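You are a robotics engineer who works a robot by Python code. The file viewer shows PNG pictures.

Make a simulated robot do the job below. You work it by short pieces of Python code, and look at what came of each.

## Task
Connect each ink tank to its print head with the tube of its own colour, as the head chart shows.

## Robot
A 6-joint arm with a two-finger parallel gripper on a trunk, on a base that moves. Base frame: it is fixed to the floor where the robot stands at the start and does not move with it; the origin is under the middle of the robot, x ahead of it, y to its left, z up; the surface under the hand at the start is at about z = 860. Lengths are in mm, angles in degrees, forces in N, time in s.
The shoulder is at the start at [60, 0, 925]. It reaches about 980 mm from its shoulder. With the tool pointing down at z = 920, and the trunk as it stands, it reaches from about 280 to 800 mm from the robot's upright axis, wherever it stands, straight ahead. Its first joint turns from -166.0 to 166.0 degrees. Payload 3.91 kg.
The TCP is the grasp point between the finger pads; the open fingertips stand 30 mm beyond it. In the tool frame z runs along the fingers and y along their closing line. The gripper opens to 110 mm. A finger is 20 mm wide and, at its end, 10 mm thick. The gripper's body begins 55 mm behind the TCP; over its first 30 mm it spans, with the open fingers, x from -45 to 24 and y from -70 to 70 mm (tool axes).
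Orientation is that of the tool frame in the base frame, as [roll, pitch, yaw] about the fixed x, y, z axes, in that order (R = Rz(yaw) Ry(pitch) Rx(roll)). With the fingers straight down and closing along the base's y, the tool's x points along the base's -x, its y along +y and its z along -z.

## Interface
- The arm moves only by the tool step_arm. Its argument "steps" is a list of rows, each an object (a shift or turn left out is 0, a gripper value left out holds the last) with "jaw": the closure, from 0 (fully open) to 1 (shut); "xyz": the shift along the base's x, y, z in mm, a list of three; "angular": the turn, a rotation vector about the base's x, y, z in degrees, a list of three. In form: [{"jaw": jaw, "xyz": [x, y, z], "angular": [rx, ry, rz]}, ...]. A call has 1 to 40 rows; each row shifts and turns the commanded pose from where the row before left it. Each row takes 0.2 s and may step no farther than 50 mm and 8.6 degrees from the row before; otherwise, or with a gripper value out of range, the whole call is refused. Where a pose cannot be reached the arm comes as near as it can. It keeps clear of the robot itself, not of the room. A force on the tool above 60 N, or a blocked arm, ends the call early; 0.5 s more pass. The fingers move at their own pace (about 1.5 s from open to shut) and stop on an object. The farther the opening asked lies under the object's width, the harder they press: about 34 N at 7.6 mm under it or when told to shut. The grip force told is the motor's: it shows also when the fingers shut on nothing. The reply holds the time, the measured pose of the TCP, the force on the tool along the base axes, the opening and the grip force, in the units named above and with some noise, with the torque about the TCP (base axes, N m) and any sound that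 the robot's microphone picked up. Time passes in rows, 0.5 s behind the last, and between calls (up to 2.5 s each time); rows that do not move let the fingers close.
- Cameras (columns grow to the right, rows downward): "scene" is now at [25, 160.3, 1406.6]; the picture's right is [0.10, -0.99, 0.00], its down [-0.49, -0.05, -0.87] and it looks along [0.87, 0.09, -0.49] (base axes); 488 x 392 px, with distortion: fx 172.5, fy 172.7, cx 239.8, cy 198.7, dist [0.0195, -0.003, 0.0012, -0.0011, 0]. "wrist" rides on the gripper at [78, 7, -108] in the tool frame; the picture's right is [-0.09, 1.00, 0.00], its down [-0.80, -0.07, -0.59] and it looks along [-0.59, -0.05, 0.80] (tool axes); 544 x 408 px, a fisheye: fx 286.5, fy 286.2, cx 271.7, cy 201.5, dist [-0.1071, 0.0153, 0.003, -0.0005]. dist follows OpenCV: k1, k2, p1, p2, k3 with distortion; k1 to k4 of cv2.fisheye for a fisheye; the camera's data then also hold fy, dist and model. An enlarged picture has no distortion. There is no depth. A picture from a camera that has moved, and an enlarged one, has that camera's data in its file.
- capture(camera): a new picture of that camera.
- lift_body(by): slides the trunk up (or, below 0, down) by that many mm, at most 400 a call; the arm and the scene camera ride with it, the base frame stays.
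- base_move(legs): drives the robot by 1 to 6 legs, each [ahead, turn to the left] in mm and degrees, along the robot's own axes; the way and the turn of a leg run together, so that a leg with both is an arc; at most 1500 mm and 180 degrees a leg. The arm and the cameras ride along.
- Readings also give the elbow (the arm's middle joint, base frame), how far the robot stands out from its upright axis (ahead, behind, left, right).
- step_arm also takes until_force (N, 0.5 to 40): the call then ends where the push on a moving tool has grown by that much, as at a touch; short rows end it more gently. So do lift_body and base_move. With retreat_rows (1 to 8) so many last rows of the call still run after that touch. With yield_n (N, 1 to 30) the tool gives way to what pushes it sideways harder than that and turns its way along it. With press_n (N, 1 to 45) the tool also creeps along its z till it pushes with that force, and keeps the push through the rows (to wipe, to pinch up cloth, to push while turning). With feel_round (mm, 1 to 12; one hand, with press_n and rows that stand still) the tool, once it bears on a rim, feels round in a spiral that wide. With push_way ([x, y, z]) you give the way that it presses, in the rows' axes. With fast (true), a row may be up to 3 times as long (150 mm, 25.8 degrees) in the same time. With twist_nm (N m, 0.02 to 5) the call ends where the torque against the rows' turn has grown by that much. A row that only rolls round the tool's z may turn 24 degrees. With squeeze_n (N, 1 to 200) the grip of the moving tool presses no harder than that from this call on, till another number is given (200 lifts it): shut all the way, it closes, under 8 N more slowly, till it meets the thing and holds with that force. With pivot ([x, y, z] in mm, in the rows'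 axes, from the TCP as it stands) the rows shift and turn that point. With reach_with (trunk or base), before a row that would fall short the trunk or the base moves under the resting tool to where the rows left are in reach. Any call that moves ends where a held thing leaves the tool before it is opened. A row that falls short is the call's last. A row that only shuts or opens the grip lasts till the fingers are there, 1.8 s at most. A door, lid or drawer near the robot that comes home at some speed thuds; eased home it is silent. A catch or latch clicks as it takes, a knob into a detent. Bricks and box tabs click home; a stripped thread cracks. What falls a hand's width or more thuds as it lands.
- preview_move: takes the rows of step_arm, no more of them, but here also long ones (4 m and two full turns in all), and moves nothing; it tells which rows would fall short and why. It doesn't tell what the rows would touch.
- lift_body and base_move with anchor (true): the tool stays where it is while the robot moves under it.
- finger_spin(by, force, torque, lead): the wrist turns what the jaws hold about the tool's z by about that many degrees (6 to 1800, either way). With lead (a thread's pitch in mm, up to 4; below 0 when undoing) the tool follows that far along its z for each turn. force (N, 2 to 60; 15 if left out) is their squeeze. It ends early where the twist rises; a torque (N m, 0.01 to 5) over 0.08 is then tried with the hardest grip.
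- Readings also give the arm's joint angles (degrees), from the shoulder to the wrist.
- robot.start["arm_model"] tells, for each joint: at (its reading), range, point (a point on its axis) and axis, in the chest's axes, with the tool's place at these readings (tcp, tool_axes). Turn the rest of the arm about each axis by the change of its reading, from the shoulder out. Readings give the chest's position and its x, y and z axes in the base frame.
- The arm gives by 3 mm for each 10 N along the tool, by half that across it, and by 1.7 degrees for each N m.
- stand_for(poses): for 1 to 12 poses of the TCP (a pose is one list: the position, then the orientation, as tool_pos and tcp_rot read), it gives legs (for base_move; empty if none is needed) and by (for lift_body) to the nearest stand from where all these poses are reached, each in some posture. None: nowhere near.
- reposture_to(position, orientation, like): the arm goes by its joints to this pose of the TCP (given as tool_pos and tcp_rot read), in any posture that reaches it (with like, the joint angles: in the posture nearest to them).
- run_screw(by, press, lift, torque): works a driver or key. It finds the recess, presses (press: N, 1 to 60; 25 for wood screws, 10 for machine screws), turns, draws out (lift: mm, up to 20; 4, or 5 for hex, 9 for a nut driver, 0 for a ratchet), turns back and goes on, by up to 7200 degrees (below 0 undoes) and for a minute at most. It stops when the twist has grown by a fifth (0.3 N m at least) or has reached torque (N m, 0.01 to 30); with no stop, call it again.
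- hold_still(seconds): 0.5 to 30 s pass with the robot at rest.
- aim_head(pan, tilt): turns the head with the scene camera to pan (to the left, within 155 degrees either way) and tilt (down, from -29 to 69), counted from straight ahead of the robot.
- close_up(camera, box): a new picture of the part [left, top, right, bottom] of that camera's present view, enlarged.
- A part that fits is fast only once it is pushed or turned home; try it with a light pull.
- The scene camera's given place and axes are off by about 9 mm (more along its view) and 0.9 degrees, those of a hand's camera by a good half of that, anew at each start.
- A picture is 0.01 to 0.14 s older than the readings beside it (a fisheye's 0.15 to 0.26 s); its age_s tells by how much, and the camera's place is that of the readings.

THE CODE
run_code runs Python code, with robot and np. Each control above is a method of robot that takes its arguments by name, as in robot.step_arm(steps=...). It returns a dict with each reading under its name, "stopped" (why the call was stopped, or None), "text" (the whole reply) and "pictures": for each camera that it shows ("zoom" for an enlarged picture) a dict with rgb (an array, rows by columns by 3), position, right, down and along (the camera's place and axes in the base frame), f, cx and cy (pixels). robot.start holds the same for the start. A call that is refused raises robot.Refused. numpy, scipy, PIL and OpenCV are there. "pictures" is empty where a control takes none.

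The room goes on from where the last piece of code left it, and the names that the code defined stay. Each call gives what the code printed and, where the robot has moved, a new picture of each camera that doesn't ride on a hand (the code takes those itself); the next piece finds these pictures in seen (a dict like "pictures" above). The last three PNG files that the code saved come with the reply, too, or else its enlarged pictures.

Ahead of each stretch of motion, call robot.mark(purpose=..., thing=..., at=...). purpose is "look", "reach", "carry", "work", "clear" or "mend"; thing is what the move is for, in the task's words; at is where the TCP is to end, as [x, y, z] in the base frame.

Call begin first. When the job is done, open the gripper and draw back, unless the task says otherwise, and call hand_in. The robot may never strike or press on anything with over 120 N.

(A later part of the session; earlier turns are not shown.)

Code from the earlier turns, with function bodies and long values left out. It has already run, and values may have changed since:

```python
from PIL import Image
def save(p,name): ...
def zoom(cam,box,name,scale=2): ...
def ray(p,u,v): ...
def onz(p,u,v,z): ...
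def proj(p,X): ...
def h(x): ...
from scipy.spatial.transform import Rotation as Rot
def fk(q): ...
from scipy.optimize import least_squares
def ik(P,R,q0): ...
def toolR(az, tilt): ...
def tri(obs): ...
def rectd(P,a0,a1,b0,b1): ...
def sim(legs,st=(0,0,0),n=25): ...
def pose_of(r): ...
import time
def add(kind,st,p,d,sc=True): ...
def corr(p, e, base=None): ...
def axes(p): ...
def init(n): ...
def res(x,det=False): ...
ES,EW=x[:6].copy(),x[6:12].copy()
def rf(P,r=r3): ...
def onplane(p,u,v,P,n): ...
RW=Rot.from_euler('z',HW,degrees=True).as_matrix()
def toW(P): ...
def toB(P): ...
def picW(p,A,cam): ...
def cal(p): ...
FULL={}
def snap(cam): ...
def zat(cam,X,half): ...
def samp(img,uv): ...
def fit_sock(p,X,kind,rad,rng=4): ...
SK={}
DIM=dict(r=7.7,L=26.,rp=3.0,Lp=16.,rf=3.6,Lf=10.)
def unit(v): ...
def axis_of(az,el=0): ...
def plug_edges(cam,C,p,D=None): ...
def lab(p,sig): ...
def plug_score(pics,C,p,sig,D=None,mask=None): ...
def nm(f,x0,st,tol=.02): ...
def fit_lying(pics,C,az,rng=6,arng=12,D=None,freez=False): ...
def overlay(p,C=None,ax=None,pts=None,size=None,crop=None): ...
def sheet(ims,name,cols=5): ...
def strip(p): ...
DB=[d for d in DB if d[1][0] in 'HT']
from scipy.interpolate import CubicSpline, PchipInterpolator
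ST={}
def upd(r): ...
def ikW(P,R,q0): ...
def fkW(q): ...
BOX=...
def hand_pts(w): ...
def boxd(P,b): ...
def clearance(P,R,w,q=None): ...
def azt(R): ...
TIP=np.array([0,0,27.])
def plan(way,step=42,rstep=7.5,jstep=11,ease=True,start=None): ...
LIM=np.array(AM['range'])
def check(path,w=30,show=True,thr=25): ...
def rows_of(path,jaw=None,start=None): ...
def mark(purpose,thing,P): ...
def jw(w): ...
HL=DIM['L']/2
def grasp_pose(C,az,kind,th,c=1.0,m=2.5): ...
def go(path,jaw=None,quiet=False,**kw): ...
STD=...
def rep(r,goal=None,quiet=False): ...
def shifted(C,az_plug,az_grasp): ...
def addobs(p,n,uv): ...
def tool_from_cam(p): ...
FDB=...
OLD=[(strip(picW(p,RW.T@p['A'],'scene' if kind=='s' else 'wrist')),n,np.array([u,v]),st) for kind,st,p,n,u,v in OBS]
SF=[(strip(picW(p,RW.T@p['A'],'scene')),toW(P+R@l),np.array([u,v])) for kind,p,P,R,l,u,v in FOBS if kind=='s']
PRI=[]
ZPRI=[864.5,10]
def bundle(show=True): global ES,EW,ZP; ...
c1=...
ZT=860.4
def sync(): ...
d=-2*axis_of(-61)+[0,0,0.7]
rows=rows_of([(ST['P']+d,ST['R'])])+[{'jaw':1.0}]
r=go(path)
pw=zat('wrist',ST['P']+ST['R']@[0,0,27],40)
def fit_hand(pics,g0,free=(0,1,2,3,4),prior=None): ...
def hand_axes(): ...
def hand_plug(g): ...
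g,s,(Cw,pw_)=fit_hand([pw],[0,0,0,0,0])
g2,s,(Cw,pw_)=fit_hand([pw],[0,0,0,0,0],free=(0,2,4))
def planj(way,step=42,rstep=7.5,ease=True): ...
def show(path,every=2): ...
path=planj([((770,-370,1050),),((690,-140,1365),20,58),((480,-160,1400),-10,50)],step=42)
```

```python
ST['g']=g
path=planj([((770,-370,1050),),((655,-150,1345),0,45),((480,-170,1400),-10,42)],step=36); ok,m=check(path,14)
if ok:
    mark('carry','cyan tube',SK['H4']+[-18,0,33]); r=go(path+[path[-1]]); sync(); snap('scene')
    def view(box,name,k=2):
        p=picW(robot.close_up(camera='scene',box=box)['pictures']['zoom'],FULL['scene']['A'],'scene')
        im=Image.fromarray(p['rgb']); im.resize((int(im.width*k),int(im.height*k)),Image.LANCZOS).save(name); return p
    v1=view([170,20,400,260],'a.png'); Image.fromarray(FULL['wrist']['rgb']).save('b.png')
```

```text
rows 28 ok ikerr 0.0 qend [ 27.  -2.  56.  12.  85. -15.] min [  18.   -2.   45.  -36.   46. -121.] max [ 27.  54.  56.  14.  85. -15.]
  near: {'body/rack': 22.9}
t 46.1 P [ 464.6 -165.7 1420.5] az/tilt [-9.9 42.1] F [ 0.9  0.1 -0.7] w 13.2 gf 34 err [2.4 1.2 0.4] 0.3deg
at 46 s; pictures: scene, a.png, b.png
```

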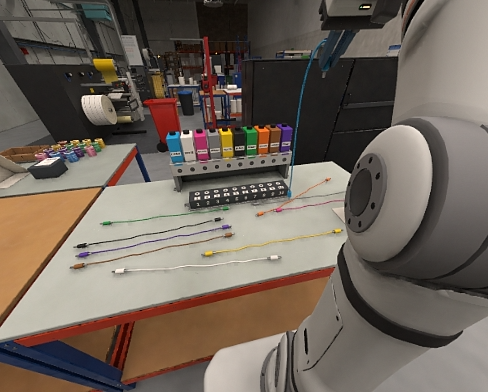

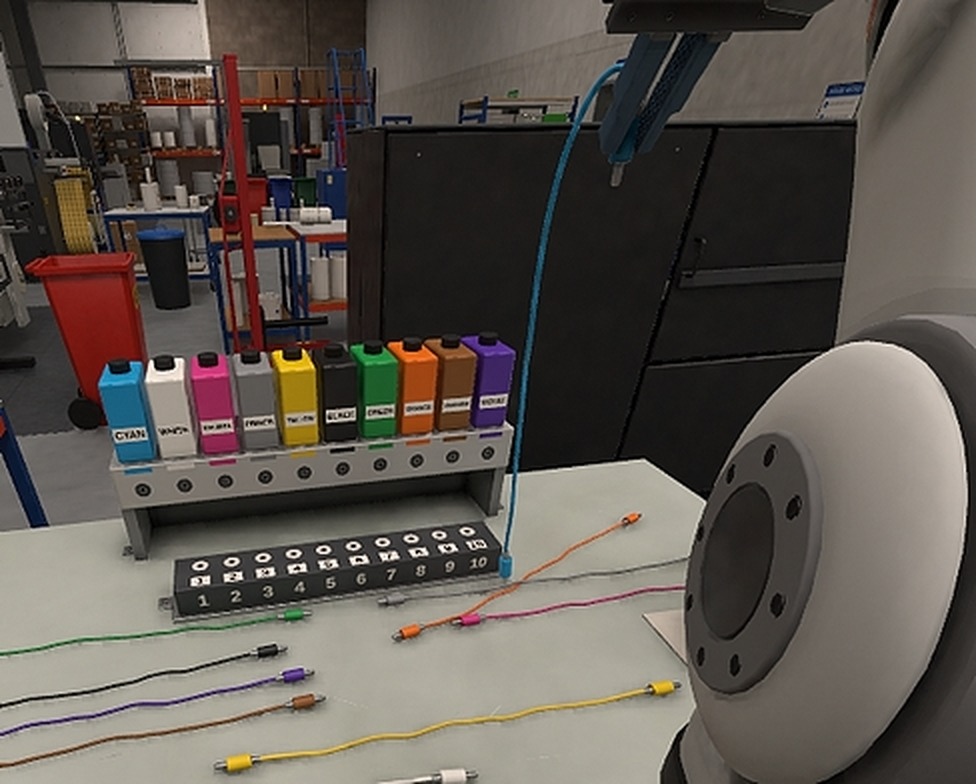

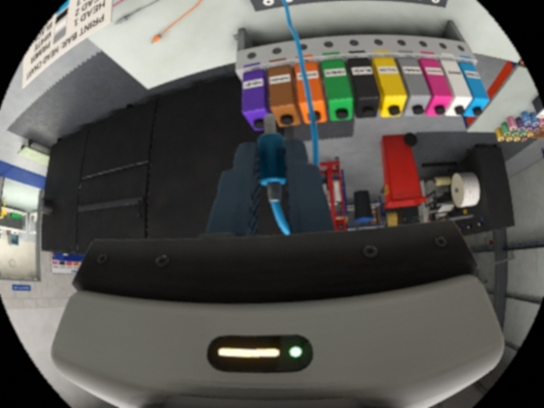

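```python
sync(); snap('scene')
def look_sockets(names,cam='wrist',rng=5,half=45,minscore=25,add=True):
    out={}
    for n in names:
        try:
            F=FULL[cam]; u,v=proj(cal(F),SK[n])[0]; Hh,Ww=F['rgb'].shape[:2]
            if not(8<u<Ww-8 and 8<v<Hh-8): continue
            p=zat(cam,SK[n],half); Q,uv,s,rad=fit_sock(p,SK[n],n[0],11.5,rng)
        except Exception as e: print(n,'failed',e); continue
        good=s>minscore and abs(rad-11.5)<.7
        print(n,np.round(Q-SK[n],1),round(s),round(rad,2),'' if good else 'x',end=' | ')
        if good:
            out[n]=(Q,p)
            if add: addobs(p,n,uv)
    print(); return out
o=look_sockets(['T1','T2','T3','T4','T5','T6','T7','T9','T10'])
Ct=ST['P']+ST['R']@[0,0,27]
pw=zat('wrist',Ct,40); ps=zat('scene',Ct,60)
g,s,(Cw,pw_)=fit_hand([pw],ST['g']); print(g,s)
sheet([overlay(pw,Cw,pw_,size=500),overlay(ps,Cw,pw_,size=620)],'a.png')
```

```text
T1 [0.  1.  4.2] 41 11.32  | T2 [0.  0.9 4.3] 45 11.33  | T3 [0.  0.9 4.3] 47 11.34  | T4 [0.  0.9 4.4] 48 11.33  | T5 [0.  1.  4.3] 43 11.32  | T6 [0.  1.1 4.3] 42 11.32  | T7 [0.  1.3 4.3] 42 11.31  | T9 [0.  2.  4.4] 42 11.28  | T10 [0.  2.3 4.4] 43 11.3  | 
[ 2.66 -0.64 -0.28 -0.98 -0.21] 3.8873449311530583
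at 49 s; pictures: a.png
```

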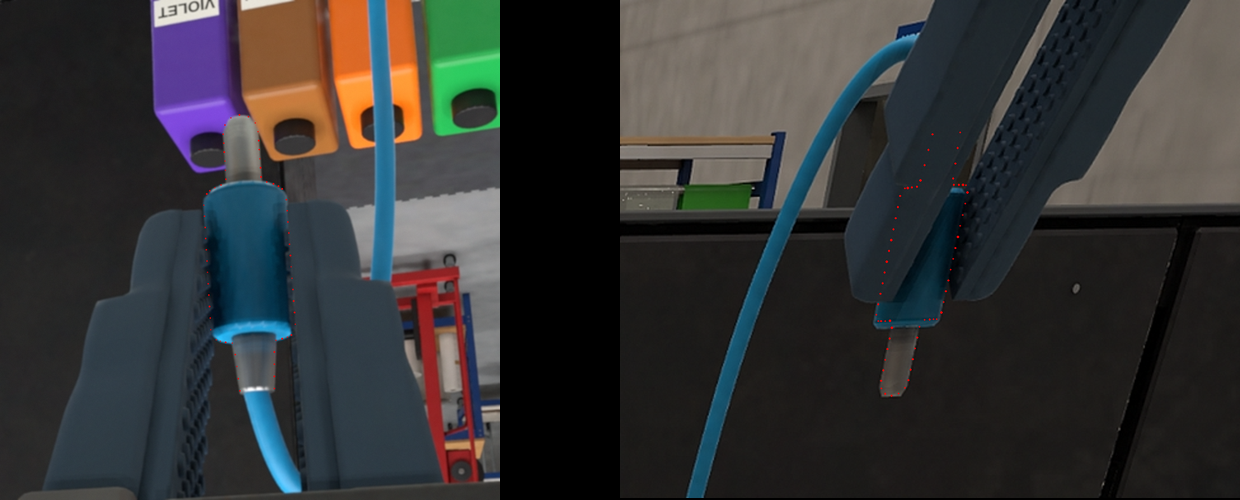

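```python
pc=[(ps,cal(ps))]
SF.append((strip(ps),Cw,proj(cal(ps),Cw)[0]+np.array([0,1.5])))
LOOSE={}
keyv=lambda p:tuple(np.round(p['position'],1))
for p,n,uv,st in OLD:
    if p['cam']=='wrist' and st==1: LOOSE[keyv(p)]=[5,5,5,.6,.6,.6]
for p,n,uv in DB:
    if p['cam']=='wrist' and p['position'][2]>1300 and n[0] not in 'HT': LOOSE[keyv(p)]=[4,4,4,.15,.15,.15]
    if p['cam']=='wrist' and n=='orR': LOOSE[keyv(p)]=[1.5,1.5,1.5,.2,.2,.2]
from scipy.sparse import lil_matrix
def bundle(show=True,nfev=15):
    global ES,EW,ZP,VE
    ALL=OLD+[(p,n,uv,2) for p,n,uv in DB]
    pn=sorted({o[1] for o in ALL if o[1][0] not in 'HT'})
    vk=sorted({keyv(o[0]) for o in ALL if o[0]['cam']=='wrist'}); vi={k:i for i,k in enumerate(vk)}
    def pt0(n):
        o=[o for o in ALL if o[1]==n][-1]; return onz(cal(o[0]),*o[2],ZPRI[0])[:2]
    x0=np.r_[ES,EW,np.zeros(6),ZPRI[0],SK['H1'],0,46.1,SK['T1'],0,62.2,np.ravel([pt0(n) for n in pn]),np.zeros(6*len(vk))]
    iv=29+2*len(pn); vs=np.concatenate([LOOSE.get(k,[.4,.4,.4,.1,.1,.1]) for k in vk])
    # every observation as a ray in the camera's own axes
    D=np.array([p['A'].T@ray(p,*uv)[1] for p,n,uv,st in ALL]); A=np.array([o[0]['A'] for o in ALL]); O=np.array([o[0]['position'] for o in ALL])
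    isw=np.array([o[0]['cam']=='wrist' for o in ALL]); V=np.array([vi.get(keyv(o[0]),0) for o in ALL]); stn=np.array([o[3] for o in ALL]); fs=np.array([o[0]['f'] for o in ALL])
    def pt(x,n):
        if n[0] in 'HT':
            b=x[19:24] if n[0]=='H' else x[24:29]; return b[:3]+(int(n[1:])-1)*b[4]*axis_of(-90+b[3])
        i=29+2*pn.index(n); return np.r_[x[i:i+2],x[18]]
    un=sorted({o[1] for o in ALL}); ni=np.array([un.index(o[1]) for o in ALL]); sock=np.array([o[1][0] in 'HT' for o in ALL])
    def res(x,det=False):
        Q=np.array([pt(x,n) for n in un])[ni]
        for st in(0,1):
            b=x[12+3*st:15+3*st]; m=stn==st; Q[m]=Rot.from_euler('z',b[2],degrees=True).apply(Q[m]-[600,0,0])+[600+b[0],b[1],0]
        e=np.where(isw[:,None],x[6:12]+x[iv:].reshape(-1,6)[V],x[:6])
        c=np.einsum('nji,nj->ni',A,Q-O)-e[:,:3]; c=Rot.from_rotvec(-np.radians(e[:,3:])).apply(c); d=np.linalg.norm(c,axis=1)
        sg=np.where(stn<2,1.0/fs,np.hypot(.3/fs,np.where(sock,.15,.35)/d))
        out=[((c/d[:,None]-D)/sg[:,None]).ravel()]
        fo=[]
        for p,l,uv in FDB:
            P,R=tool_from_cam(p); fo.append((proj(corr(p,x[6:12]),P+R@l)[0]-uv)/(p['f']/160*.7))
        for p,Qs,uv in SF: fo.append((proj(corr(p,x[:6]),Qs)[0]-uv)/3)
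        if det: return np.linalg.norm(out[0].reshape(-1,3),axis=1),np.array(fo)
        pr=[(pt(x,n)-Qs)/s for n,Qs,s in PRI]
        return np.r_[np.concatenate(out+fo+pr),x[:3]/9,x[3:6]/.9,x[6:9]/5,x[9:12]/.5,x[12:18]/[20,20,1,5,5,.5],(x[18]-ZPRI[0])/ZPRI[1],x[iv:]/vs]
    s=least_squares(res,x0,max_nfev=6); s=least_squares(res,s.x,loss='soft_l1',f_scale=2,max_nfev=nfev); x=s.x
    ES,EW,ZP=x[:6].copy(),x[6:12].copy(),x[18]; VE=dict(zip(vk,x[iv:].reshape(-1,6)))
    for n in SK: SK[n]=pt(x,n)
    rs,fo=res(x,True)
    if show:
        sd=np.sqrt(np.diag(np.linalg.pinv(s.jac.T@s.jac)))
        print('ES',ES,'EW',EW,'+-',sd[6:12],'\nstands',x[12:18],'zplug %.1f'%x[18],'\nH',x[19:24],'+-',sd[19:22],'T',x[24:29],'+-',sd[24:27],'rms',np.sqrt((rs**2).mean()).round(2),'worst',[(ALL[i][1],ALL[i][0]['cam'],ALL[i][3],round(rs[i],1)) for i in np.argsort(-rs)[:4]],'\nfingers',np.round(fo.T,1))
    return {n:pt(x,n) for n in pn}
t0=time.time(); PP=bundle(); print(time.time()-t0)
for k,v in VE.items(): print(np.array(k),v)
g,s,(Cw,pw_)=fit_hand([pw,ps],ST['g']); print(g,s)
```

```text
ES [-4.44 -5.6  -1.42  0.77 -1.21  0.1 ] EW [-0.73  4.12  5.19 -0.04  0.07 -0.49] +- [0.5  0.47 0.86 0.13 0.13 0.1 ] 
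stands [-0.93  1.82 -0.07 -0.28  0.43  0.03] zplug 867.4 
H [732.48 202.09 914.15  -0.09  45.96] +- [1.18 0.74 0.58] T [844.16 273.81 989.14  -0.07  61.94] +- [1.51 0.87 0.57] rms 0.48 worst [('cyR', 'scene', 0, np.float64(1.4)), ('T2', 'scene', 2, np.float64(1.1)), ('H8', 'scene', 2, np.float64(1.0)), ('T1', 'scene', 2, np.float64(1.0))] 
fingers [[ 0.8 -1.1  0.7  0.8 -1.3  1.1 -1.   1.  -0.  -0.4  0.7 -0.1 -0.2 -0.9]
 [-1.2 -0.4  1.8 -1.1 -0.7  0.5  0.5  0.   0.3 -0.2  0.1  0.1 -0.7  0.5]]
1.8865742683410645
[ 211.5  -84.8 1312.9] [-1.28 -1.38  1.53 -0.18  0.15  0.08]
[ 336.6 -135.5 1449.1] [-0.08 -0.05  0.04  0.02 -0.01 -0.01]
[ 340.4  -90.2 1312.8] [-0.68 -0.31 -1.94  0.07 -0.05 -0.04]
[ 746.2 -778.6 1158.6] [ 0.05  0.17 -0.02 -0.07  0.02  0.02]
[ 782.9 -392.9 1019.9] [ 0.06  0.1   0.01 -0.02  0.01  0.  ]
[ 788.6 -398.9 1063.8] [-0.52  0.43 -1.38  0.02  0.01 -0.01]
[ 2.13  0.12 -0.04 -0.1  -0.48] 3.37147006573405
at 49 s; pictures: none, as the robot has not moved
```

```python
ST['g']=g
TL=HL+DIM['Lp']
def align(R,p,target):
    a=R@p; v=np.cross(a,target); s=np.linalg.norm(v)
    return Rot.from_rotvec(v/(s+1e-12)*np.arctan2(s,a@target)).as_matrix()@R
def way_in(n): return np.array([0,0,-1.]) if n[0]=='H' else np.array([1.,0,0])
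def ins_pose(n,gap,az=0,S=None,roll=0):
    """TCP pose with the pin's tip `gap` before the socket's face"""
    C,p=hand_plug(ST['g']); d=way_in(n); S=SK[n] if S is None else S
    if n[0]=='H': R=toolR(az,90-ST['th']) if ST['kind']=='up' else toolR(az+180,-(90-ST['th']))
    else: R=Rot.from_euler('x',roll,degrees=True).as_matrix()@(toolR(0,ST['th']) if ST['kind']=='down' else toolR(180,-ST['th']))
    R=align(R,p,d); return S-d*(gap+TL)-R@C,R
def tipof(pose): return pose[0]+pose[1]@TIP
pre=ins_pose('H4',14,az=-8)
path=planj([((478,-162,1295),-10,42),((492,-55,1165),-10,42),((610,30,1050),-8,44),(tipof(pre),pre[1])],step=30); ok,m=check(path,14)
if ok:
    mark('carry','cyan tube',ins_pose('H4',-15,az=-8)[0]); r=go(path+[path[-1]]*2); sync(); snap('scene')
    v1=view([160,120,320,260],'a.png'); Image.fromarray(FULL['wrist']['rgb']).resize((816,612),Image.LANCZOS).save('b.png')
```

```text
rows 23 ok ikerr 0.0 qend [-11.  21. 100. -40.  19.  52.] min [-11. -18.  60. -40.  19. -18.] max [ 27.  21. 113.  12.  83.  52.]
  near: {}
t 54.2 P [707.4  63.4 976.6] az/tilt [-8.2 44.9] F [-1.  -0.2 -0.1] w 13.2 gf 34 err [-3.3 -3.7  0.5] 0.3deg {'mean force': [0.37, -0.28, 0.26]}
at 54 s; pictures: scene, a.png, b.png
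```

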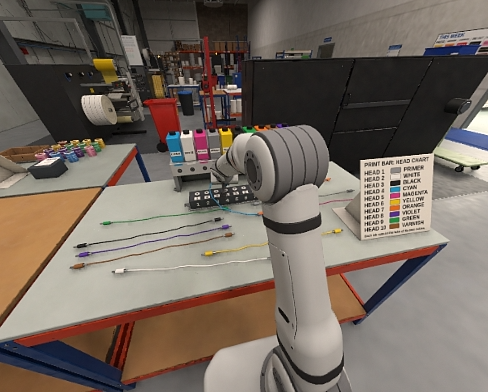

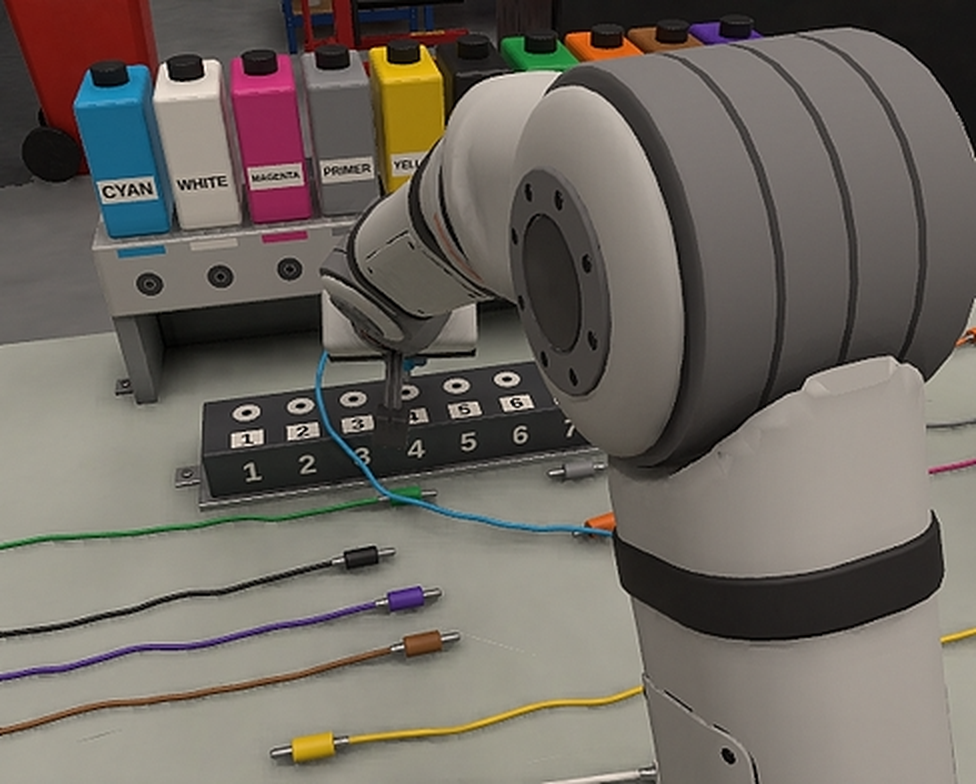

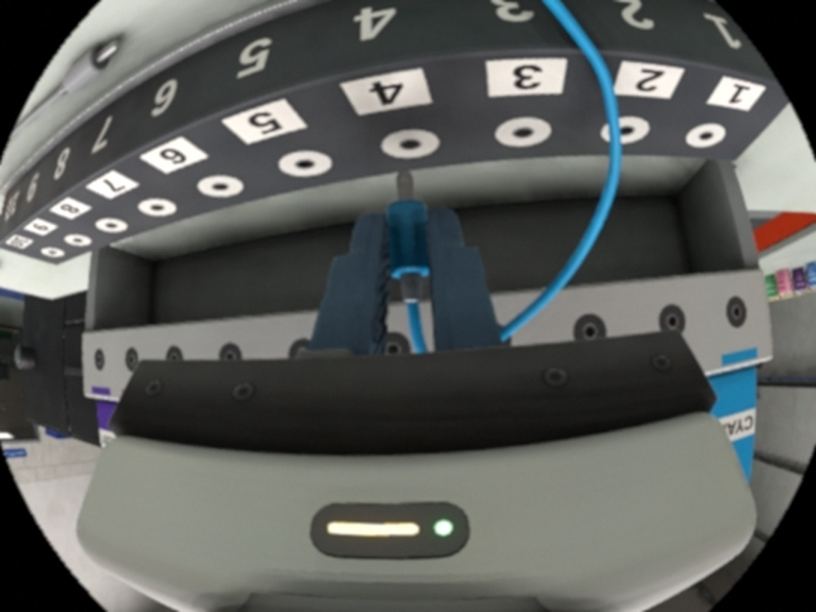

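```python
STD.add('mean force')
sync(); snap('scene'); print(ST['P'],ST['Pread'],pre[0])
o=look_sockets(['H%d'%i for i in (1,3,4,5,6,7,8,9)]+['T1','T2','T3','T7','T10'],half=35,rng=6)
PP=bundle()
Ct=ST['P']+ST['R']@[0,0,27]; pw=zat('wrist',Ct+[0,0,-15],45)
g,s,(Cw,pw_)=fit_hand([pw],ST['g'],prior=[3,.7,1,3,3]); print(g,s); print('tip',Cw+pw_*TL,'axis',pw_,'socket',SK['H4'])
overlay(pw,Cw,pw_,pts=[SK['H4']],size=700).save('a.png')
```

```text
[708.75  64.53 975.63] [708.75  64.53 975.63] [710.68  67.12 976.11]
H1 [2.3 1.3 0. ] 86 11.72  | H3 [1.8 0.7 0. ] 72 11.57  | H4 [1.6 0.6 0. ] 64 11.54  | H5 [1.3 0.7 0. ] 78 11.49  | H6 [1.1 1.  0. ] 83 11.49  | H7 [0.7 1.6 0. ] 83 11.45  | H8 [0.4 2.3 0. ] 81 11.39  | H9 [0.3 3.2 0. ] 75 11.37  | T1 [ 0.  -0.2  1.4] 48 11.34  | T2 [0.  0.  1.2] 34 11.35  | T3 [0.  0.2 0.9] 24 11.35 x | T7 [ 0.   1.4 -0.2] 22 11.35 x | T10 [ 0.   2.6 -1. ] 45 11.32  | 
ES [-4.58 -5.54 -1.85  0.78 -1.22  0.11] EW [-0.58  4.06  4.41 -0.08  0.02 -0.57] +- [0.37 0.38 0.67 0.1  0.09 0.08] 
stands [-1.31  2.24 -0.06 -0.16  0.42  0.03] zplug 867.4 
H [733.02 202.42 914.05  -0.1   46.  ] +- [0.82 0.48 0.45] T [844.41 274.17 989.35  -0.07  61.98] +- [0.99 0.59 0.48] rms 0.47 worst [('cyR', 'scene', 0, np.float64(1.3)), ('T2', 'scene', 2, np.float64(1.1)), ('T1', 'scene', 2, np.float64(1.0)), ('yeL', 'wrist', 1, np.float64(0.9))] 
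fingers [[ 1.  -1.2  0.9  1.1 -1.4  1.3 -1.1  1.   0.  -0.4  0.8 -0.1 -0.3 -1. ]
 [-1.  -0.2  1.8 -0.9 -0.4  0.4  0.6  0.1  0.4 -0.1  0.1  0.1 -0.8  1. ]]
[ 1.87  0.18 -0.01 -0.12 -0.57] 2.813018351479632
tip [730.3   61.87 927.93] axis [ 0.  0. -1.] socket [732.8   64.41 914.05]
at 54 s; pictures: a.png
```

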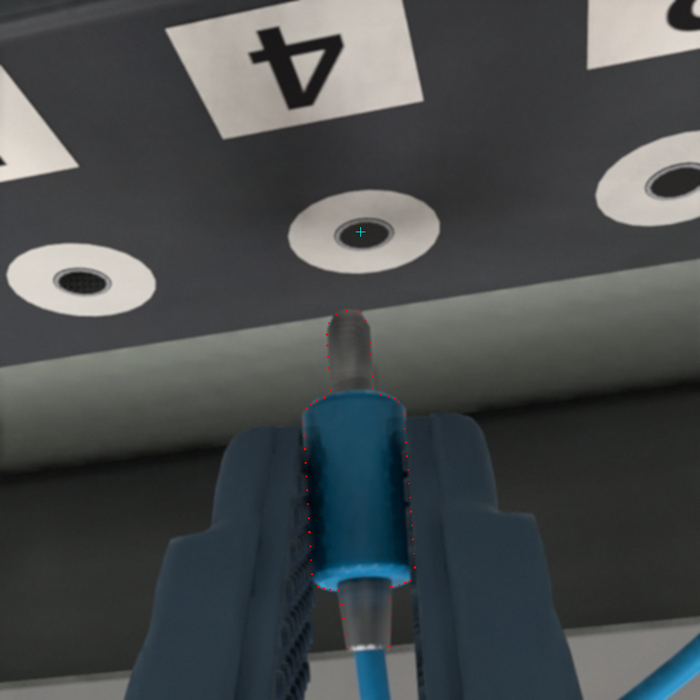

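```python
def localise(obs=None):
    """correct the tool pose from the sockets seen in the present hand picture"""
    F=FULL['wrist']; k=keyv(F); ob=[(p,n,uv) for p,n,uv in DB if p['cam']=='wrist' and keyv(p)==k and n[0] in 'HT']
    if not ob: print('no sockets seen'); return
    def res(e):
        out=[]
        for p,n,uv in ob:
            d=np.linalg.norm(SK[n]-p['position']); out.append((proj(corr(p,EW+e),SK[n])[0]-uv)/np.hypot(.3,.15*p['f']/d))
        return np.r_[np.concatenate(out),e/[.8,.8,.8,.15,.15,.15]]
    e=least_squares(res,np.zeros(6),loss='soft_l1',f_scale=2).x
    P,R=tool_from_cam(F); dR=Rot.from_rotvec(F['A']@np.radians(e[3:])).as_matrix(); o=np.array(F['position'])+F['A']@EW[:3]
    ST['P']=o+F['A']@e[:3]+dR@(P-o); ST['R']=dR@R; print('localised by',ST['P']-P,np.round(e[3:],2))
def tip_now():
    C,p=hand_plug(ST['g']); return ST['P']+ST['R']@(C+p*TL)
ST['g']=g; localise(); print(tip_now(),SK['H4'])
mark('carry','cyan tube',ins_pose('H4',-15,az=-8)[0])
a=ins_pose('H4',7,az=-8); b=ins_pose('H4',3,az=-8)
r=go([a,b,b,b]); sync(); print(tip_now()-SK['H4'])
o=look_sockets(['H1','H3','H4','H5','H7','T1','T10'],half=35,rng=3); localise(); print(tip_now()-SK['H4'])
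Ct=ST['P']+ST['R']@[0,0,27]; pw=zat('wrist',Ct+[0,0,-15],45); overlay(pw,pts=[SK['H4']],size=600).save('a.png')
```

```text
localised by [-0.26 -0.23 -0.21] [ 0.05 -0.06 -0.15]
[729.97  61.5  927.69] [732.8   64.41 914.05]
t 55.1 P [710.1  66.9 964.3] az/tilt [-7.7 44.8] F [ 0.1  0.4 -0.4] w 13.2 gf 34 err [-1.1 -0.4 -0.5] 0.5deg
[-0.92  1.64  2.43]
H1 [-0.8  0.1  0. ] 82 11.48  | H3 [-0.4  0.6  0. ] 78 11.49  | H4 [-0.3  0.6  0. ] 49 11.5  | H5 [-0.2  0.5  0. ] 86 11.51  | H7 [ 0.2 -0.1  0. ] 96 11.58  | T1 [ 0.   0.3 -1.1] 47 11.34  | T10 [ 0.  -0.1  0.2] 47 11.41  | 
localised by [ 0.01 -0.75 -0.02] [-0.21  0.13  0.16]
[-0.7   1.02  2.49]
at 55 s; pictures: scene, a.png
```

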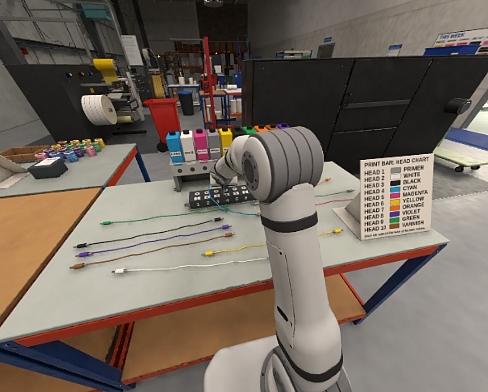

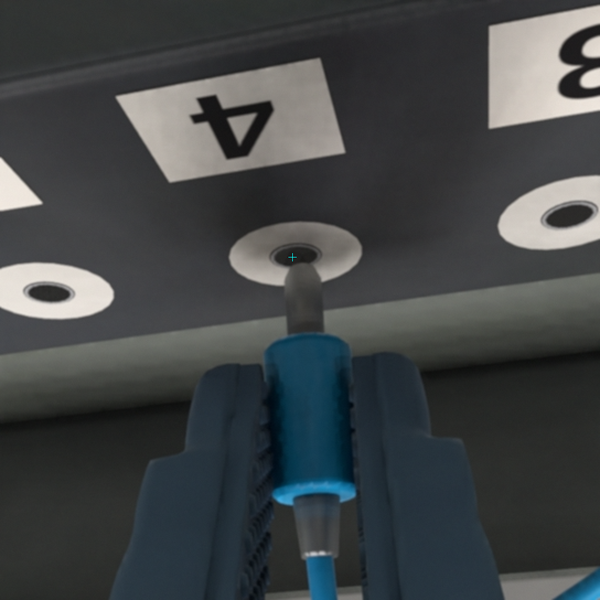

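```python
e=SK['H4']-tip_now(); e[2]=0; e[1]*=.8
P,R=ST['P'].copy(),ST['R'].copy()
path=[(P+e+[0,0,-d],R) for d in [0.5,2,3.5,5,6.5,8,9.5,11,12.5,14,15.5,17,18.5,20]]
mark('work','cyan tube into head 4',path[-1][0])
r=go(path,until_force=6); print(r['text'][-600:]); sync(); print(tip_now()-SK['H4'])
Ct=ST['P']+ST['R']@[0,0,27]; pw=zat('wrist',Ct+[0,0,-15],45); overlay(pw,pts=[SK['H4']],size=600).save('a.png')
```

```text
t 58.0 P [713.5  66.3 954.1] az/tilt [-7.8 44.8] F [-0.4 -2.7  1.3] w 13.2 gf 34 err [ 2.4 -1.1  9.9] 0.5deg STOPPED: stopped in row 12: the force on the tool changed by as much as was asked; the commanded pose now lies on the row's line, as far along as the tool got {'stopped in row 12': "the force on the tool changed by as much as was asked; the commanded pose now lies on the row's line, as far along as the tool got"}
force: 34.2
joint angles: [-10.7, 22.8, 0.0, 101.9, -46.8, 16.9, 58.2]
elbow: [1012.3, 589.3, 1279.1]
joints allow a turn about the tool's z of: [110.0, -230.0]
trunk travel left (down, up): [-350.0, 260.0]
robot x, y, heading: [924.1, 822.9, -77.1]
stands out: [740.0, 260.0, 263.0, 263.0]
chest position: [923.3, 824.6, 924.8]
chest axes: [[0.2182, -0.9759, -0.0001], [0.9759, 0.2182, 0.0002], [-0.0002, -0.0001, 1.0]]
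head pan, tilt: [-11.9, 38.0]
stopped in row 12: the force on the tool changed by as much as was asked; the commanded pose now lies on the row's line, as far along as the tool got
[ 0.8  -0.3  -8.94]
at 58 s; pictures: scene, a.png
```

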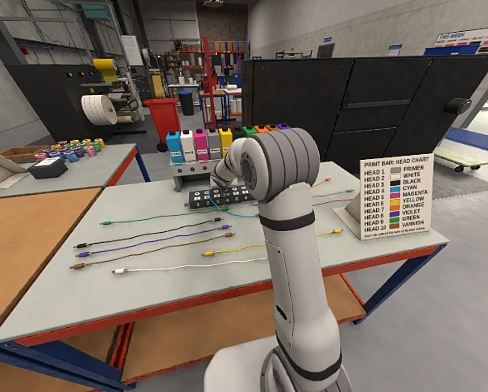

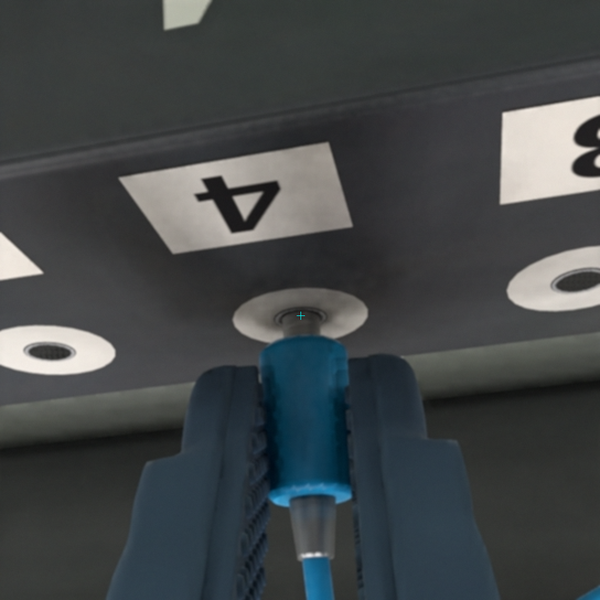

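```python
P,R=ST['P'].copy(),ST['R'].copy()
path=[(P+[0,-.4,-d],R) for d in np.arange(1.5,14,1.5)]
r=go(path,until_force=18); print(r['text'][-300:]); sync(); print(tip_now()-SK['H4'])
Ct=ST['P']+ST['R']@[0,0,27]; pw=zat('wrist',Ct+[0,0,-5],35); overlay(pw,pts=[SK['H4']],size=600).save('a.png')
```

```text
t 60.0 P [711.1  67.4 946.4] az/tilt [-7.9 45.5] F [-3.3 -3.1 14.5] w 13.2 gf 34 err [-1.1  0.4  7.1] 0.7deg {'heard': 'snap'}

trunk travel left (down, up): [-350.0, 260.0]
robot x, y, heading: [924.1, 822.9, -77.1]
stands out: [739.0, 260.0, 263.0, 263.0]
chest position: [922.7, 824.4, 924.1]
chest axes: [[0.2182, -0.9759, 0.0014], [0.9759, 0.2182, 0.0004], [-0.0007, 0.0013, 1.0]]
head pan, tilt: [-11.9, 38.0]
heard: snap
[  0.3   -1.32 -13.9 ]
at 60 s; pictures: scene, a.png
```

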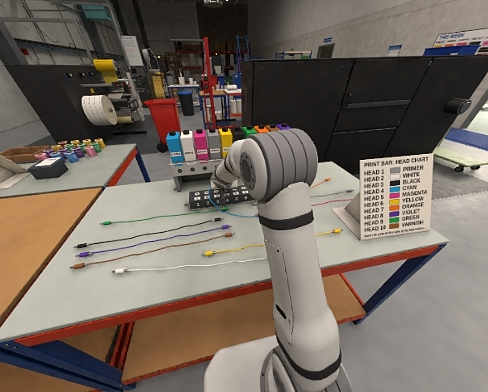

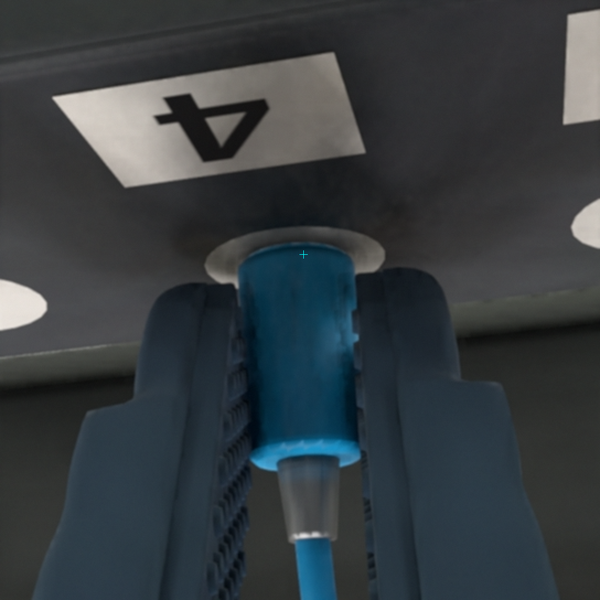

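```python
def rowW(d,jaw=None):
    row={'xyz':[round(float(x),3) for x in RW@np.array(d,float)]}
    if jaw is not None: row['jaw']=float(jaw)
    return row
mark('work','cyan tube into head 4',ST['P']+[0,0,1])
r=robot.step_arm(steps=[rowW([0,0,4]),rowW([0,0,4.5]),{},{}]); upd(r); rep(r); print(RW.T@r['mean force']); sync(); print(tip_now()-SK['H4'])
```

```text
t 60.9 P [711.6  67.4 946.7] az/tilt [-7.9 44.8] F [-1.1 -3.1  0.6] w 13.2 gf 34
[-1.05 -3.01 -0.41]
[  0.53  -0.62 -14.46]
at 61 s; pictures: scene
```

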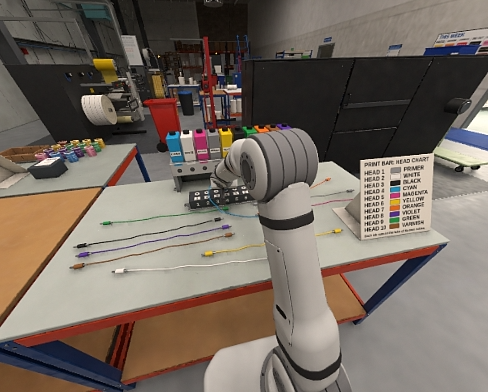

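```python
r=robot.step_arm(steps=[rowW([0,0,1.8]),{},{}]); upd(r); rep(r); Fm=RW.T@r['mean force']; print(Fm); sync(); print(tip_now()-SK['H4'])
if Fm[2]<-2:
    mark('clear','cyan tube',[560,-100,1040])
    r=robot.step_arm(steps=[rowW([0,0,-1.8]),{'jaw':jw(27)}]); upd(r); rep(r); sync()
    T0=ST['P']+ST['R']@TIP
    p1=plan([(T0+[-14,2,5],-8,45),(T0+[-55,4,35],-10,44),((560,-110,1020),-60,28)],step=36); ok,m=check(p1,27)
    if ok:
        r=go(p1+[p1[-1]]); sync(); snap('scene')
        v1=view([160,120,340,265],'a.png'); Image.fromarray(FULL['wrist']['rgb']).resize((816,612),Image.LANCZOS).save('b.png')
```

```text
t 61.6 P [712.5  66.7 948.1] az/tilt [-7.7 44.7] F [-1.2 -0.6 -3.1] w 13.2 gf 34
[-1.24 -1.21 -2.67]
[ -0.16  -1.45 -15.13]
t 62.5 P [712.9  66.9 948.5] az/tilt [-7.7 44.7] F [-0.3  0.5 -0.1] w 27.2 gf 0
rows 11 ok ikerr 0.0 qend [  1.   7. 103. -28.  57.  71.] min [-13.   6. 103. -51.  16.  61.] max [  1.  22. 111. -28.  57.  71.]
  near: {'finger/bar': 11.6}
t 65.2 P [ 554.1  -98.4 1045.6] az/tilt [-60.   28.5] F [-0.7 -0.2 -0.4] w 27.2 gf 0 err [0.4 0.7 1.8] 0.5deg
at 65 s; pictures: scene, a.png, b.png
```

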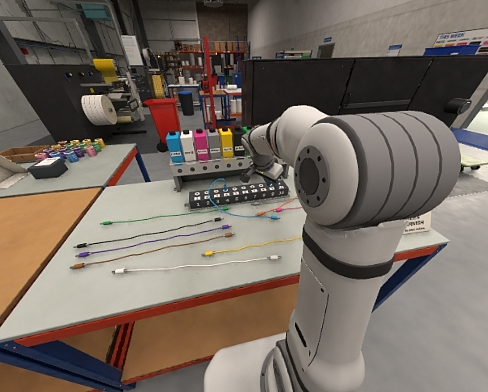

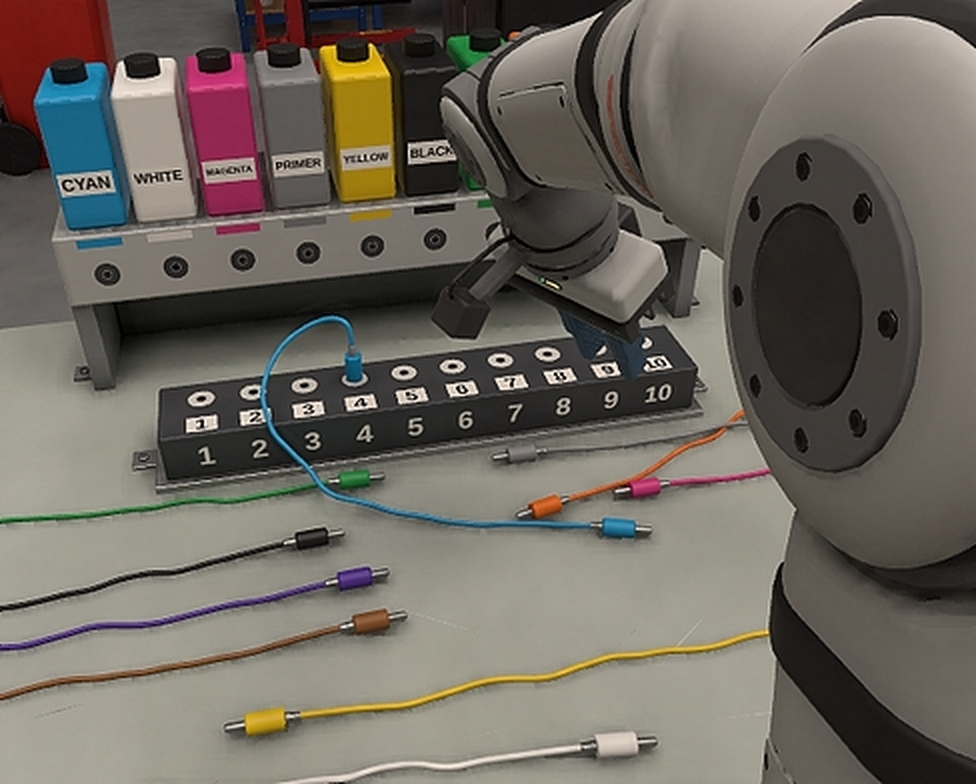

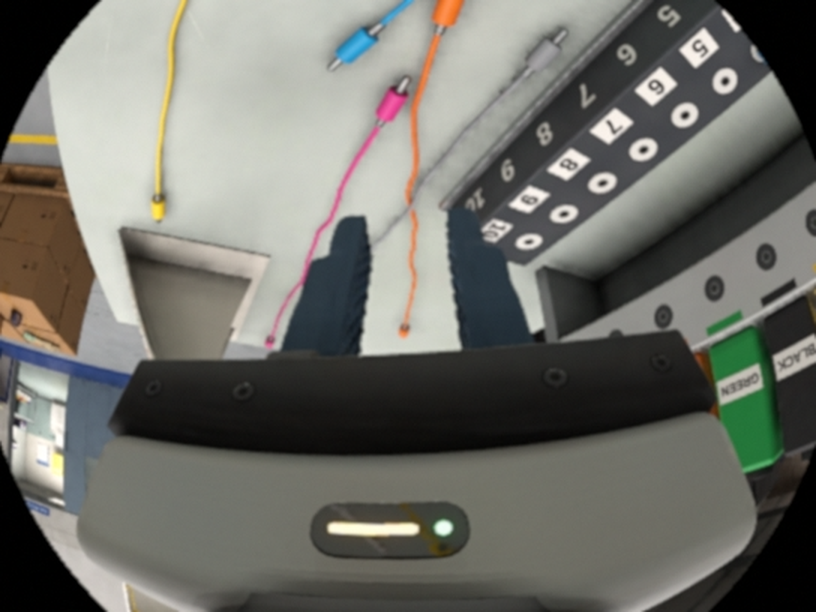

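```python
sync(); snap('scene')
o=look_sockets(['H5','H6','H7','H8','H9','H10','T6','T7','T8'],half=35,rng=3); PP=bundle(); localise()
def pix(p,u,v,k=2,z=None): return onz(cal(p),(u+.5)/k-.5,(v+.5)/k-.5,ZT+DIM['r'] if z is None else z)
C=pix(v1,618,528); ps=zat('scene',C,80); pw=zat('wrist',C,45)
cs,as_,s1=fit_lying([ps],C,-105,4,12); cw,aw,s2=fit_lying([pw],cs,as_,4,0); print(cs,as_,s1,cw,aw,s2)
def approach(C,az,kind,th,thing,via=(),w=27,hgt=32,joint=False,run=True,gaz=None):
    ST['kind'],ST['th']=kind,th; gaz=az if gaz is None else gaz
    G=grasp_pose(shifted(C,az,gaz),gaz,kind,th); ST['C'],ST['az'],ST['daz']=np.array(C),az,gaz-az
    way=list(via)+[(G[0]+[0,0,hgt],G[1],G[2])]
    path=(planj if joint else plan)(way); ok,m=check(path,w)
    RG=toolR(*G[1:]); q,e=ikW(G[0]-RG@TIP,RG,ikW(*path[-1],ST['q'])[0]); print('  at grasp',{k:round(float(v),1) for k,v in clearance(G[0]-RG@TIP,RG,w).items() if v<25})
    if ok and run:
        mark('reach',thing,G[0]-RG@TIP); go(path+[path[-1]]*2,jaw=jw(w)); sync(); return relook()
def relook():
    C,az=ST['C'],ST['az']; pw=zat('wrist',C,45); c,a,s=fit_lying([pw],C,az,4,0); print('plug',c,round(a,1),'moved',c-C,'score %.2f'%s)
    ST['C'],ST['az']=c,a; overlay(pw,c,axis_of(a),size=560).save('a.png'); return pw
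pw=approach((cs+cw)/2,(as_+aw)/2,'down',40,'cyan tube')
```

```text
H5 [-1.3 -2.2  0. ] 84 11.62  | H6 [-1.2 -2.4  0. ] 86 11.58  | H7 [-1.  -2.7  0. ] 79 11.58  | H8 [-1.1 -3.   0. ] 77 11.56  | H9 [-0.9 -3.5  0. ] 70 11.58  | H10 [-0.8 -4.   0. ] 75 11.6  | T6 [ 0.  -2.6 -0.2] 48 11.45  | T7 [ 0.  -2.9 -0. ] 47 11.47  | T8 [ 0.  -3.4  0.1] 45 11.49  | 
ES [-4.96 -5.42 -2.67  0.78 -1.2   0.12] EW [-0.52  4.31  3.92 -0.01  0.06 -0.53] +- [0.32 0.35 0.57 0.09 0.08 0.06] 
stands [-1.01  1.19 -0.07 -0.12  0.38  0.02] zplug 867.6 
H [732.42 202.83 914.45  -0.12  46.02] +- [0.68 0.43 0.4 ] T [844.15 274.58 989.55  -0.1   62.  ] +- [0.83 0.53 0.42] rms 0.47 worst [('cyR', 'scene', 0, np.float64(1.4)), ('H8', 'scene', 2, np.float64(1.2)), ('T2', 'scene', 2, np.float64(1.1)), ('T1', 'scene', 2, np.float64(1.1))] 
fingers [[ 0.8 -1.6  0.7  0.9 -1.9  1.1 -1.5  1.1 -0.  -0.4  0.7 -0.3 -0.4 -1.1]
 [-1.  -0.1  1.8 -0.9 -0.4  0.4  0.6  0.1  0.4 -0.1 -0.2 -0.3 -1.1  1.5]]
localised by [ 1.32  0.92 -1.09] [0.14 0.21 0.03]
[ 538.61 -121.34  867.75] -110.16440170560634 4.1338887214660645 [ 537.89 -123.29  867.75] -110.26020274942611 3.650042772293091
rows 9 ok ikerr 0.0 qend [ -3.  26. 100. -38.  75. 129.] min [ -3.   7. 100. -39.  58.  76.] max [  0.  26. 105. -30.  75. 129.]
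  near: {}
  at grasp {'finger/table': 1.0}
t 67.4 P [ 543.9 -108.1  922.8] az/tilt [-110.5   40. ] F [-0.4 -0.6  0.4] w 27.2 gf 0 err [-0.1 -1.4 -0. ] 0.3deg
plug [ 540.97 -118.37  867.75] -110.5 moved [2.72 3.95 0.  ] score 3.82
at 67 s; pictures: scene, a.png
```

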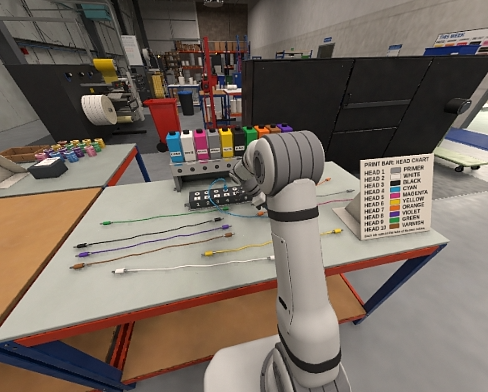

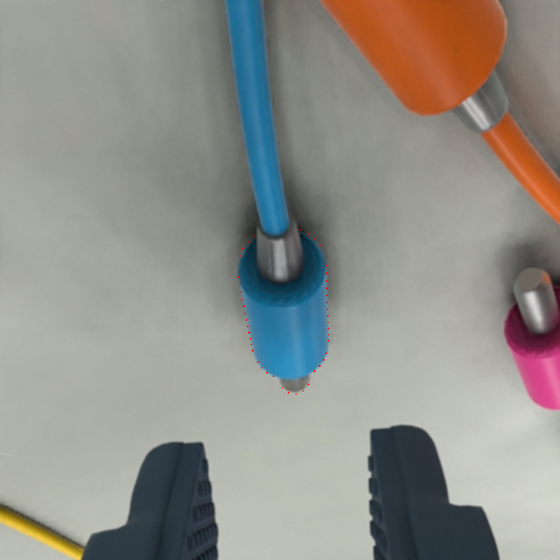

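```python
sync(); snap('scene'); print(ST['P'],ST['Pread'])
C=np.array(cs); ps=zat('scene',C+[0,0,20],80)
fp=[ST['P']+ST['R']@[sx,sy*ST['w']/2,30] for sx in(-10,10) for sy in(-1,1)]
c2,a2,s2=fit_lying([ps],cs,as_,2,0); print(c2,a2,s2)
pw=zat('wrist',C,55); print(fit_lying([pw],ST['C'],ST['az'],2,0,freez=True))
sheet([overlay(ps,c2,axis_of(a2),pts=fp,size=800),overlay(pw,c2,axis_of(a2),pts=fp,size=640)],'a.png')
```

```text
[ 543.92 -106.51  921.68] [ 543.92 -106.51  921.68]
[ 528.47 -100.49  867.75] -136.1376489343597 1.7296597957611084
(array([ 539.97, -120.57,  866.19]), np.float64(-110.4551790436413), np.float64(4.063360214233398))
at 67 s; pictures: a.png
```

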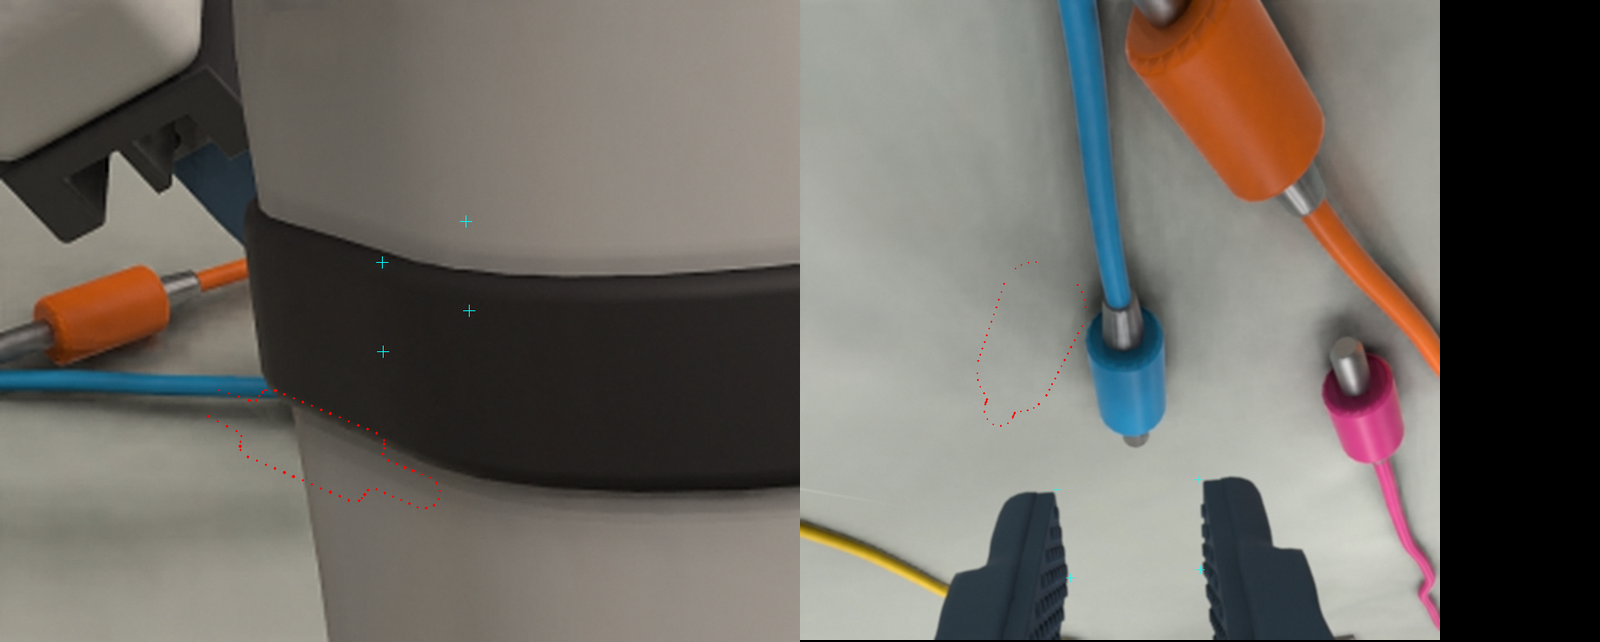

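```python
FDB=[(p,(l[0],l[1]+np.sign(l[1])*.75,l[2]),uv) for p,l,uv in FDB]
PP=bundle()
c,a,s=fit_lying([pw],ST['C'],ST['az'],2,0,freez=True); print(c,a,s)
def descend(C,az,thing,m=3.0,over=5):
    gaz=az+ST['daz']; G=grasp_pose(shifted(C,az,gaz),gaz,ST['kind'],ST['th'],c=0,m=m); RG=toolR(*G[1:]); PG=G[0]-RG@TIP
    mark('reach',thing,PG)
    P0,R0=ST['P'],ST['R']; top=PG+[0,0,over]; dz=P0[2]-top[2]
    path=[(np.r_[P0[:2]+(top-P0)[:2]*a,P0[2]-dz*b],RG if a==1 else Rot.from_rotvec(a*Rot.from_matrix(RG@R0.T).as_rotvec()).as_matrix()@R0) for a,b in((.6,.25),(1,.7),(1,1))]
    go(path,quiet=True)
    rows=[rowW([0,0,-1.3]) for i in range(9)]+[rowW([0,0,0.8])]
    r=robot.step_arm(steps=rows,until_force=2.5,retreat_rows=1); upd(r); print((r['stopped'] or 'NO TOUCH')[:40],np.round(ST['F'],1)); sync()
    print('lowest corner %.1f'%min((ST['P']+ST['R']@[sx,0,30])[2] for sx in(-10,10)),'pos err',ST['P']-PG)
    return r
def at_bottom():
    """plug against the fingers, with the table known by touch"""
    zt=min((ST['P']+ST['R']@[sx,0,30])[2] for sx in(-10,10))-0.8
    C=np.r_[ST['C'][:2],zt+DIM['r']]; pw=zat('wrist',C,40); c,a,s=fit_lying([pw],C,ST['az'],2,0)
    p,n=hand_axes(); C0_,_=hand_plug(np.zeros(5)); d=ST['R'].T@(c-ST['P'])-C0_; print('plug in hand: along %.1f up %.1f y %.1f'%(d@p,d@n,d[1]),'az %.1f'%a,'score %.2f'%s)
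    overlay(pw,c,axis_of(a),size=500).save('a.png'); return np.array([d@p,d@n,0,0,0])
ST['C'],ST['az']=np.r_[(c[:2]+cs[:2])/2,ZP],a
r=descend(ST['C'],ST['az'],'cyan tube'); g0=at_bottom()
```

```text
ES [-4.89 -5.26 -2.88  0.78 -1.21  0.11] EW [-0.62  4.37  3.56 -0.01  0.07 -0.53] +- [0.3  0.35 0.56 0.09 0.08 0.06] 
stands [-0.83  0.94 -0.08 -0.1   0.4   0.02] zplug 867.7 
H [732.06 202.9  914.6   -0.1   46.01] +- [0.67 0.42 0.4 ] T [843.75 274.67 989.69  -0.09  62.  ] +- [0.82 0.52 0.42] rms 0.48 worst [('cyR', 'scene', 0, np.float64(1.4)), ('H8', 'scene', 2, np.float64(1.2)), ('T1', 'scene', 2, np.float64(1.2)), ('T2', 'scene', 2, np.float64(1.1))] 
fingers [[-0.1 -0.4 -0.2 -0.  -0.6  0.2 -0.4  1.  -0.1 -0.4  0.6 -0.4 -0.5 -1.2]
 [-0.9 -0.2  1.8 -0.8 -0.4  0.5  0.5  0.1  0.3 -0.1 -0.3 -0.3 -1.1  1.6]]
[ 540.03 -120.2   866.35] -110.45082980208863 4.063347339630127
NO TOUCH [-0.3 -0.9  1.2]
lowest corner 859.7 pos err [-0.23 -0.33 -0.74]
plug in hand: along 1.9 up 0.2 y -0.1 az -110.3 score 3.65
at 71 s; pictures: scene, a.png
```

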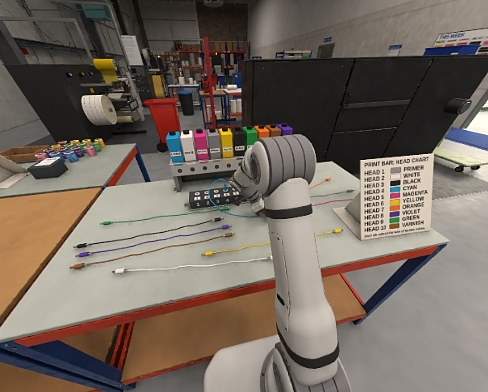

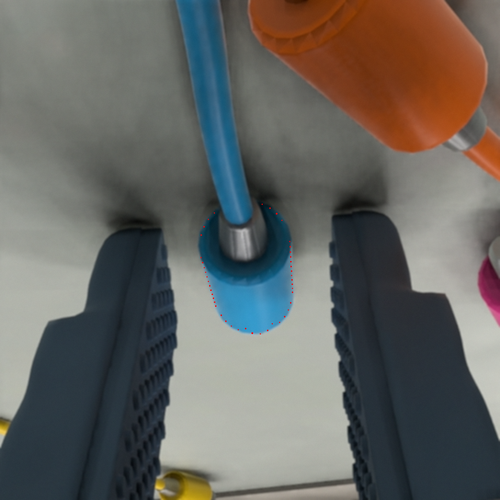

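```python
print({k:v for k,v in r.items() if k not in STD or k in('force','mean force','stopped')}); print(r['text'][-250:])
```

```text
{'stopped': None, 'force': [-0.9, 0.1, 1.2], 'a touch in row 7; it went on from row 10': ''}
350.0, 260.0]
robot x, y, heading: [924.1, 822.9, -77.1]
stands out: [650.0, 260.0, 263.0, 263.0]
chest position: [924.1, 824.9, 924.3]
chest axes: [[0.2182, -0.9759, -0.0001], [0.9759, 0.2182, 0.0], [0.0, -0.0001, 1.0]]
head pan, tilt: [-11.9, 38.0]
at 71 s; pictures: none, as the robot has not moved
```

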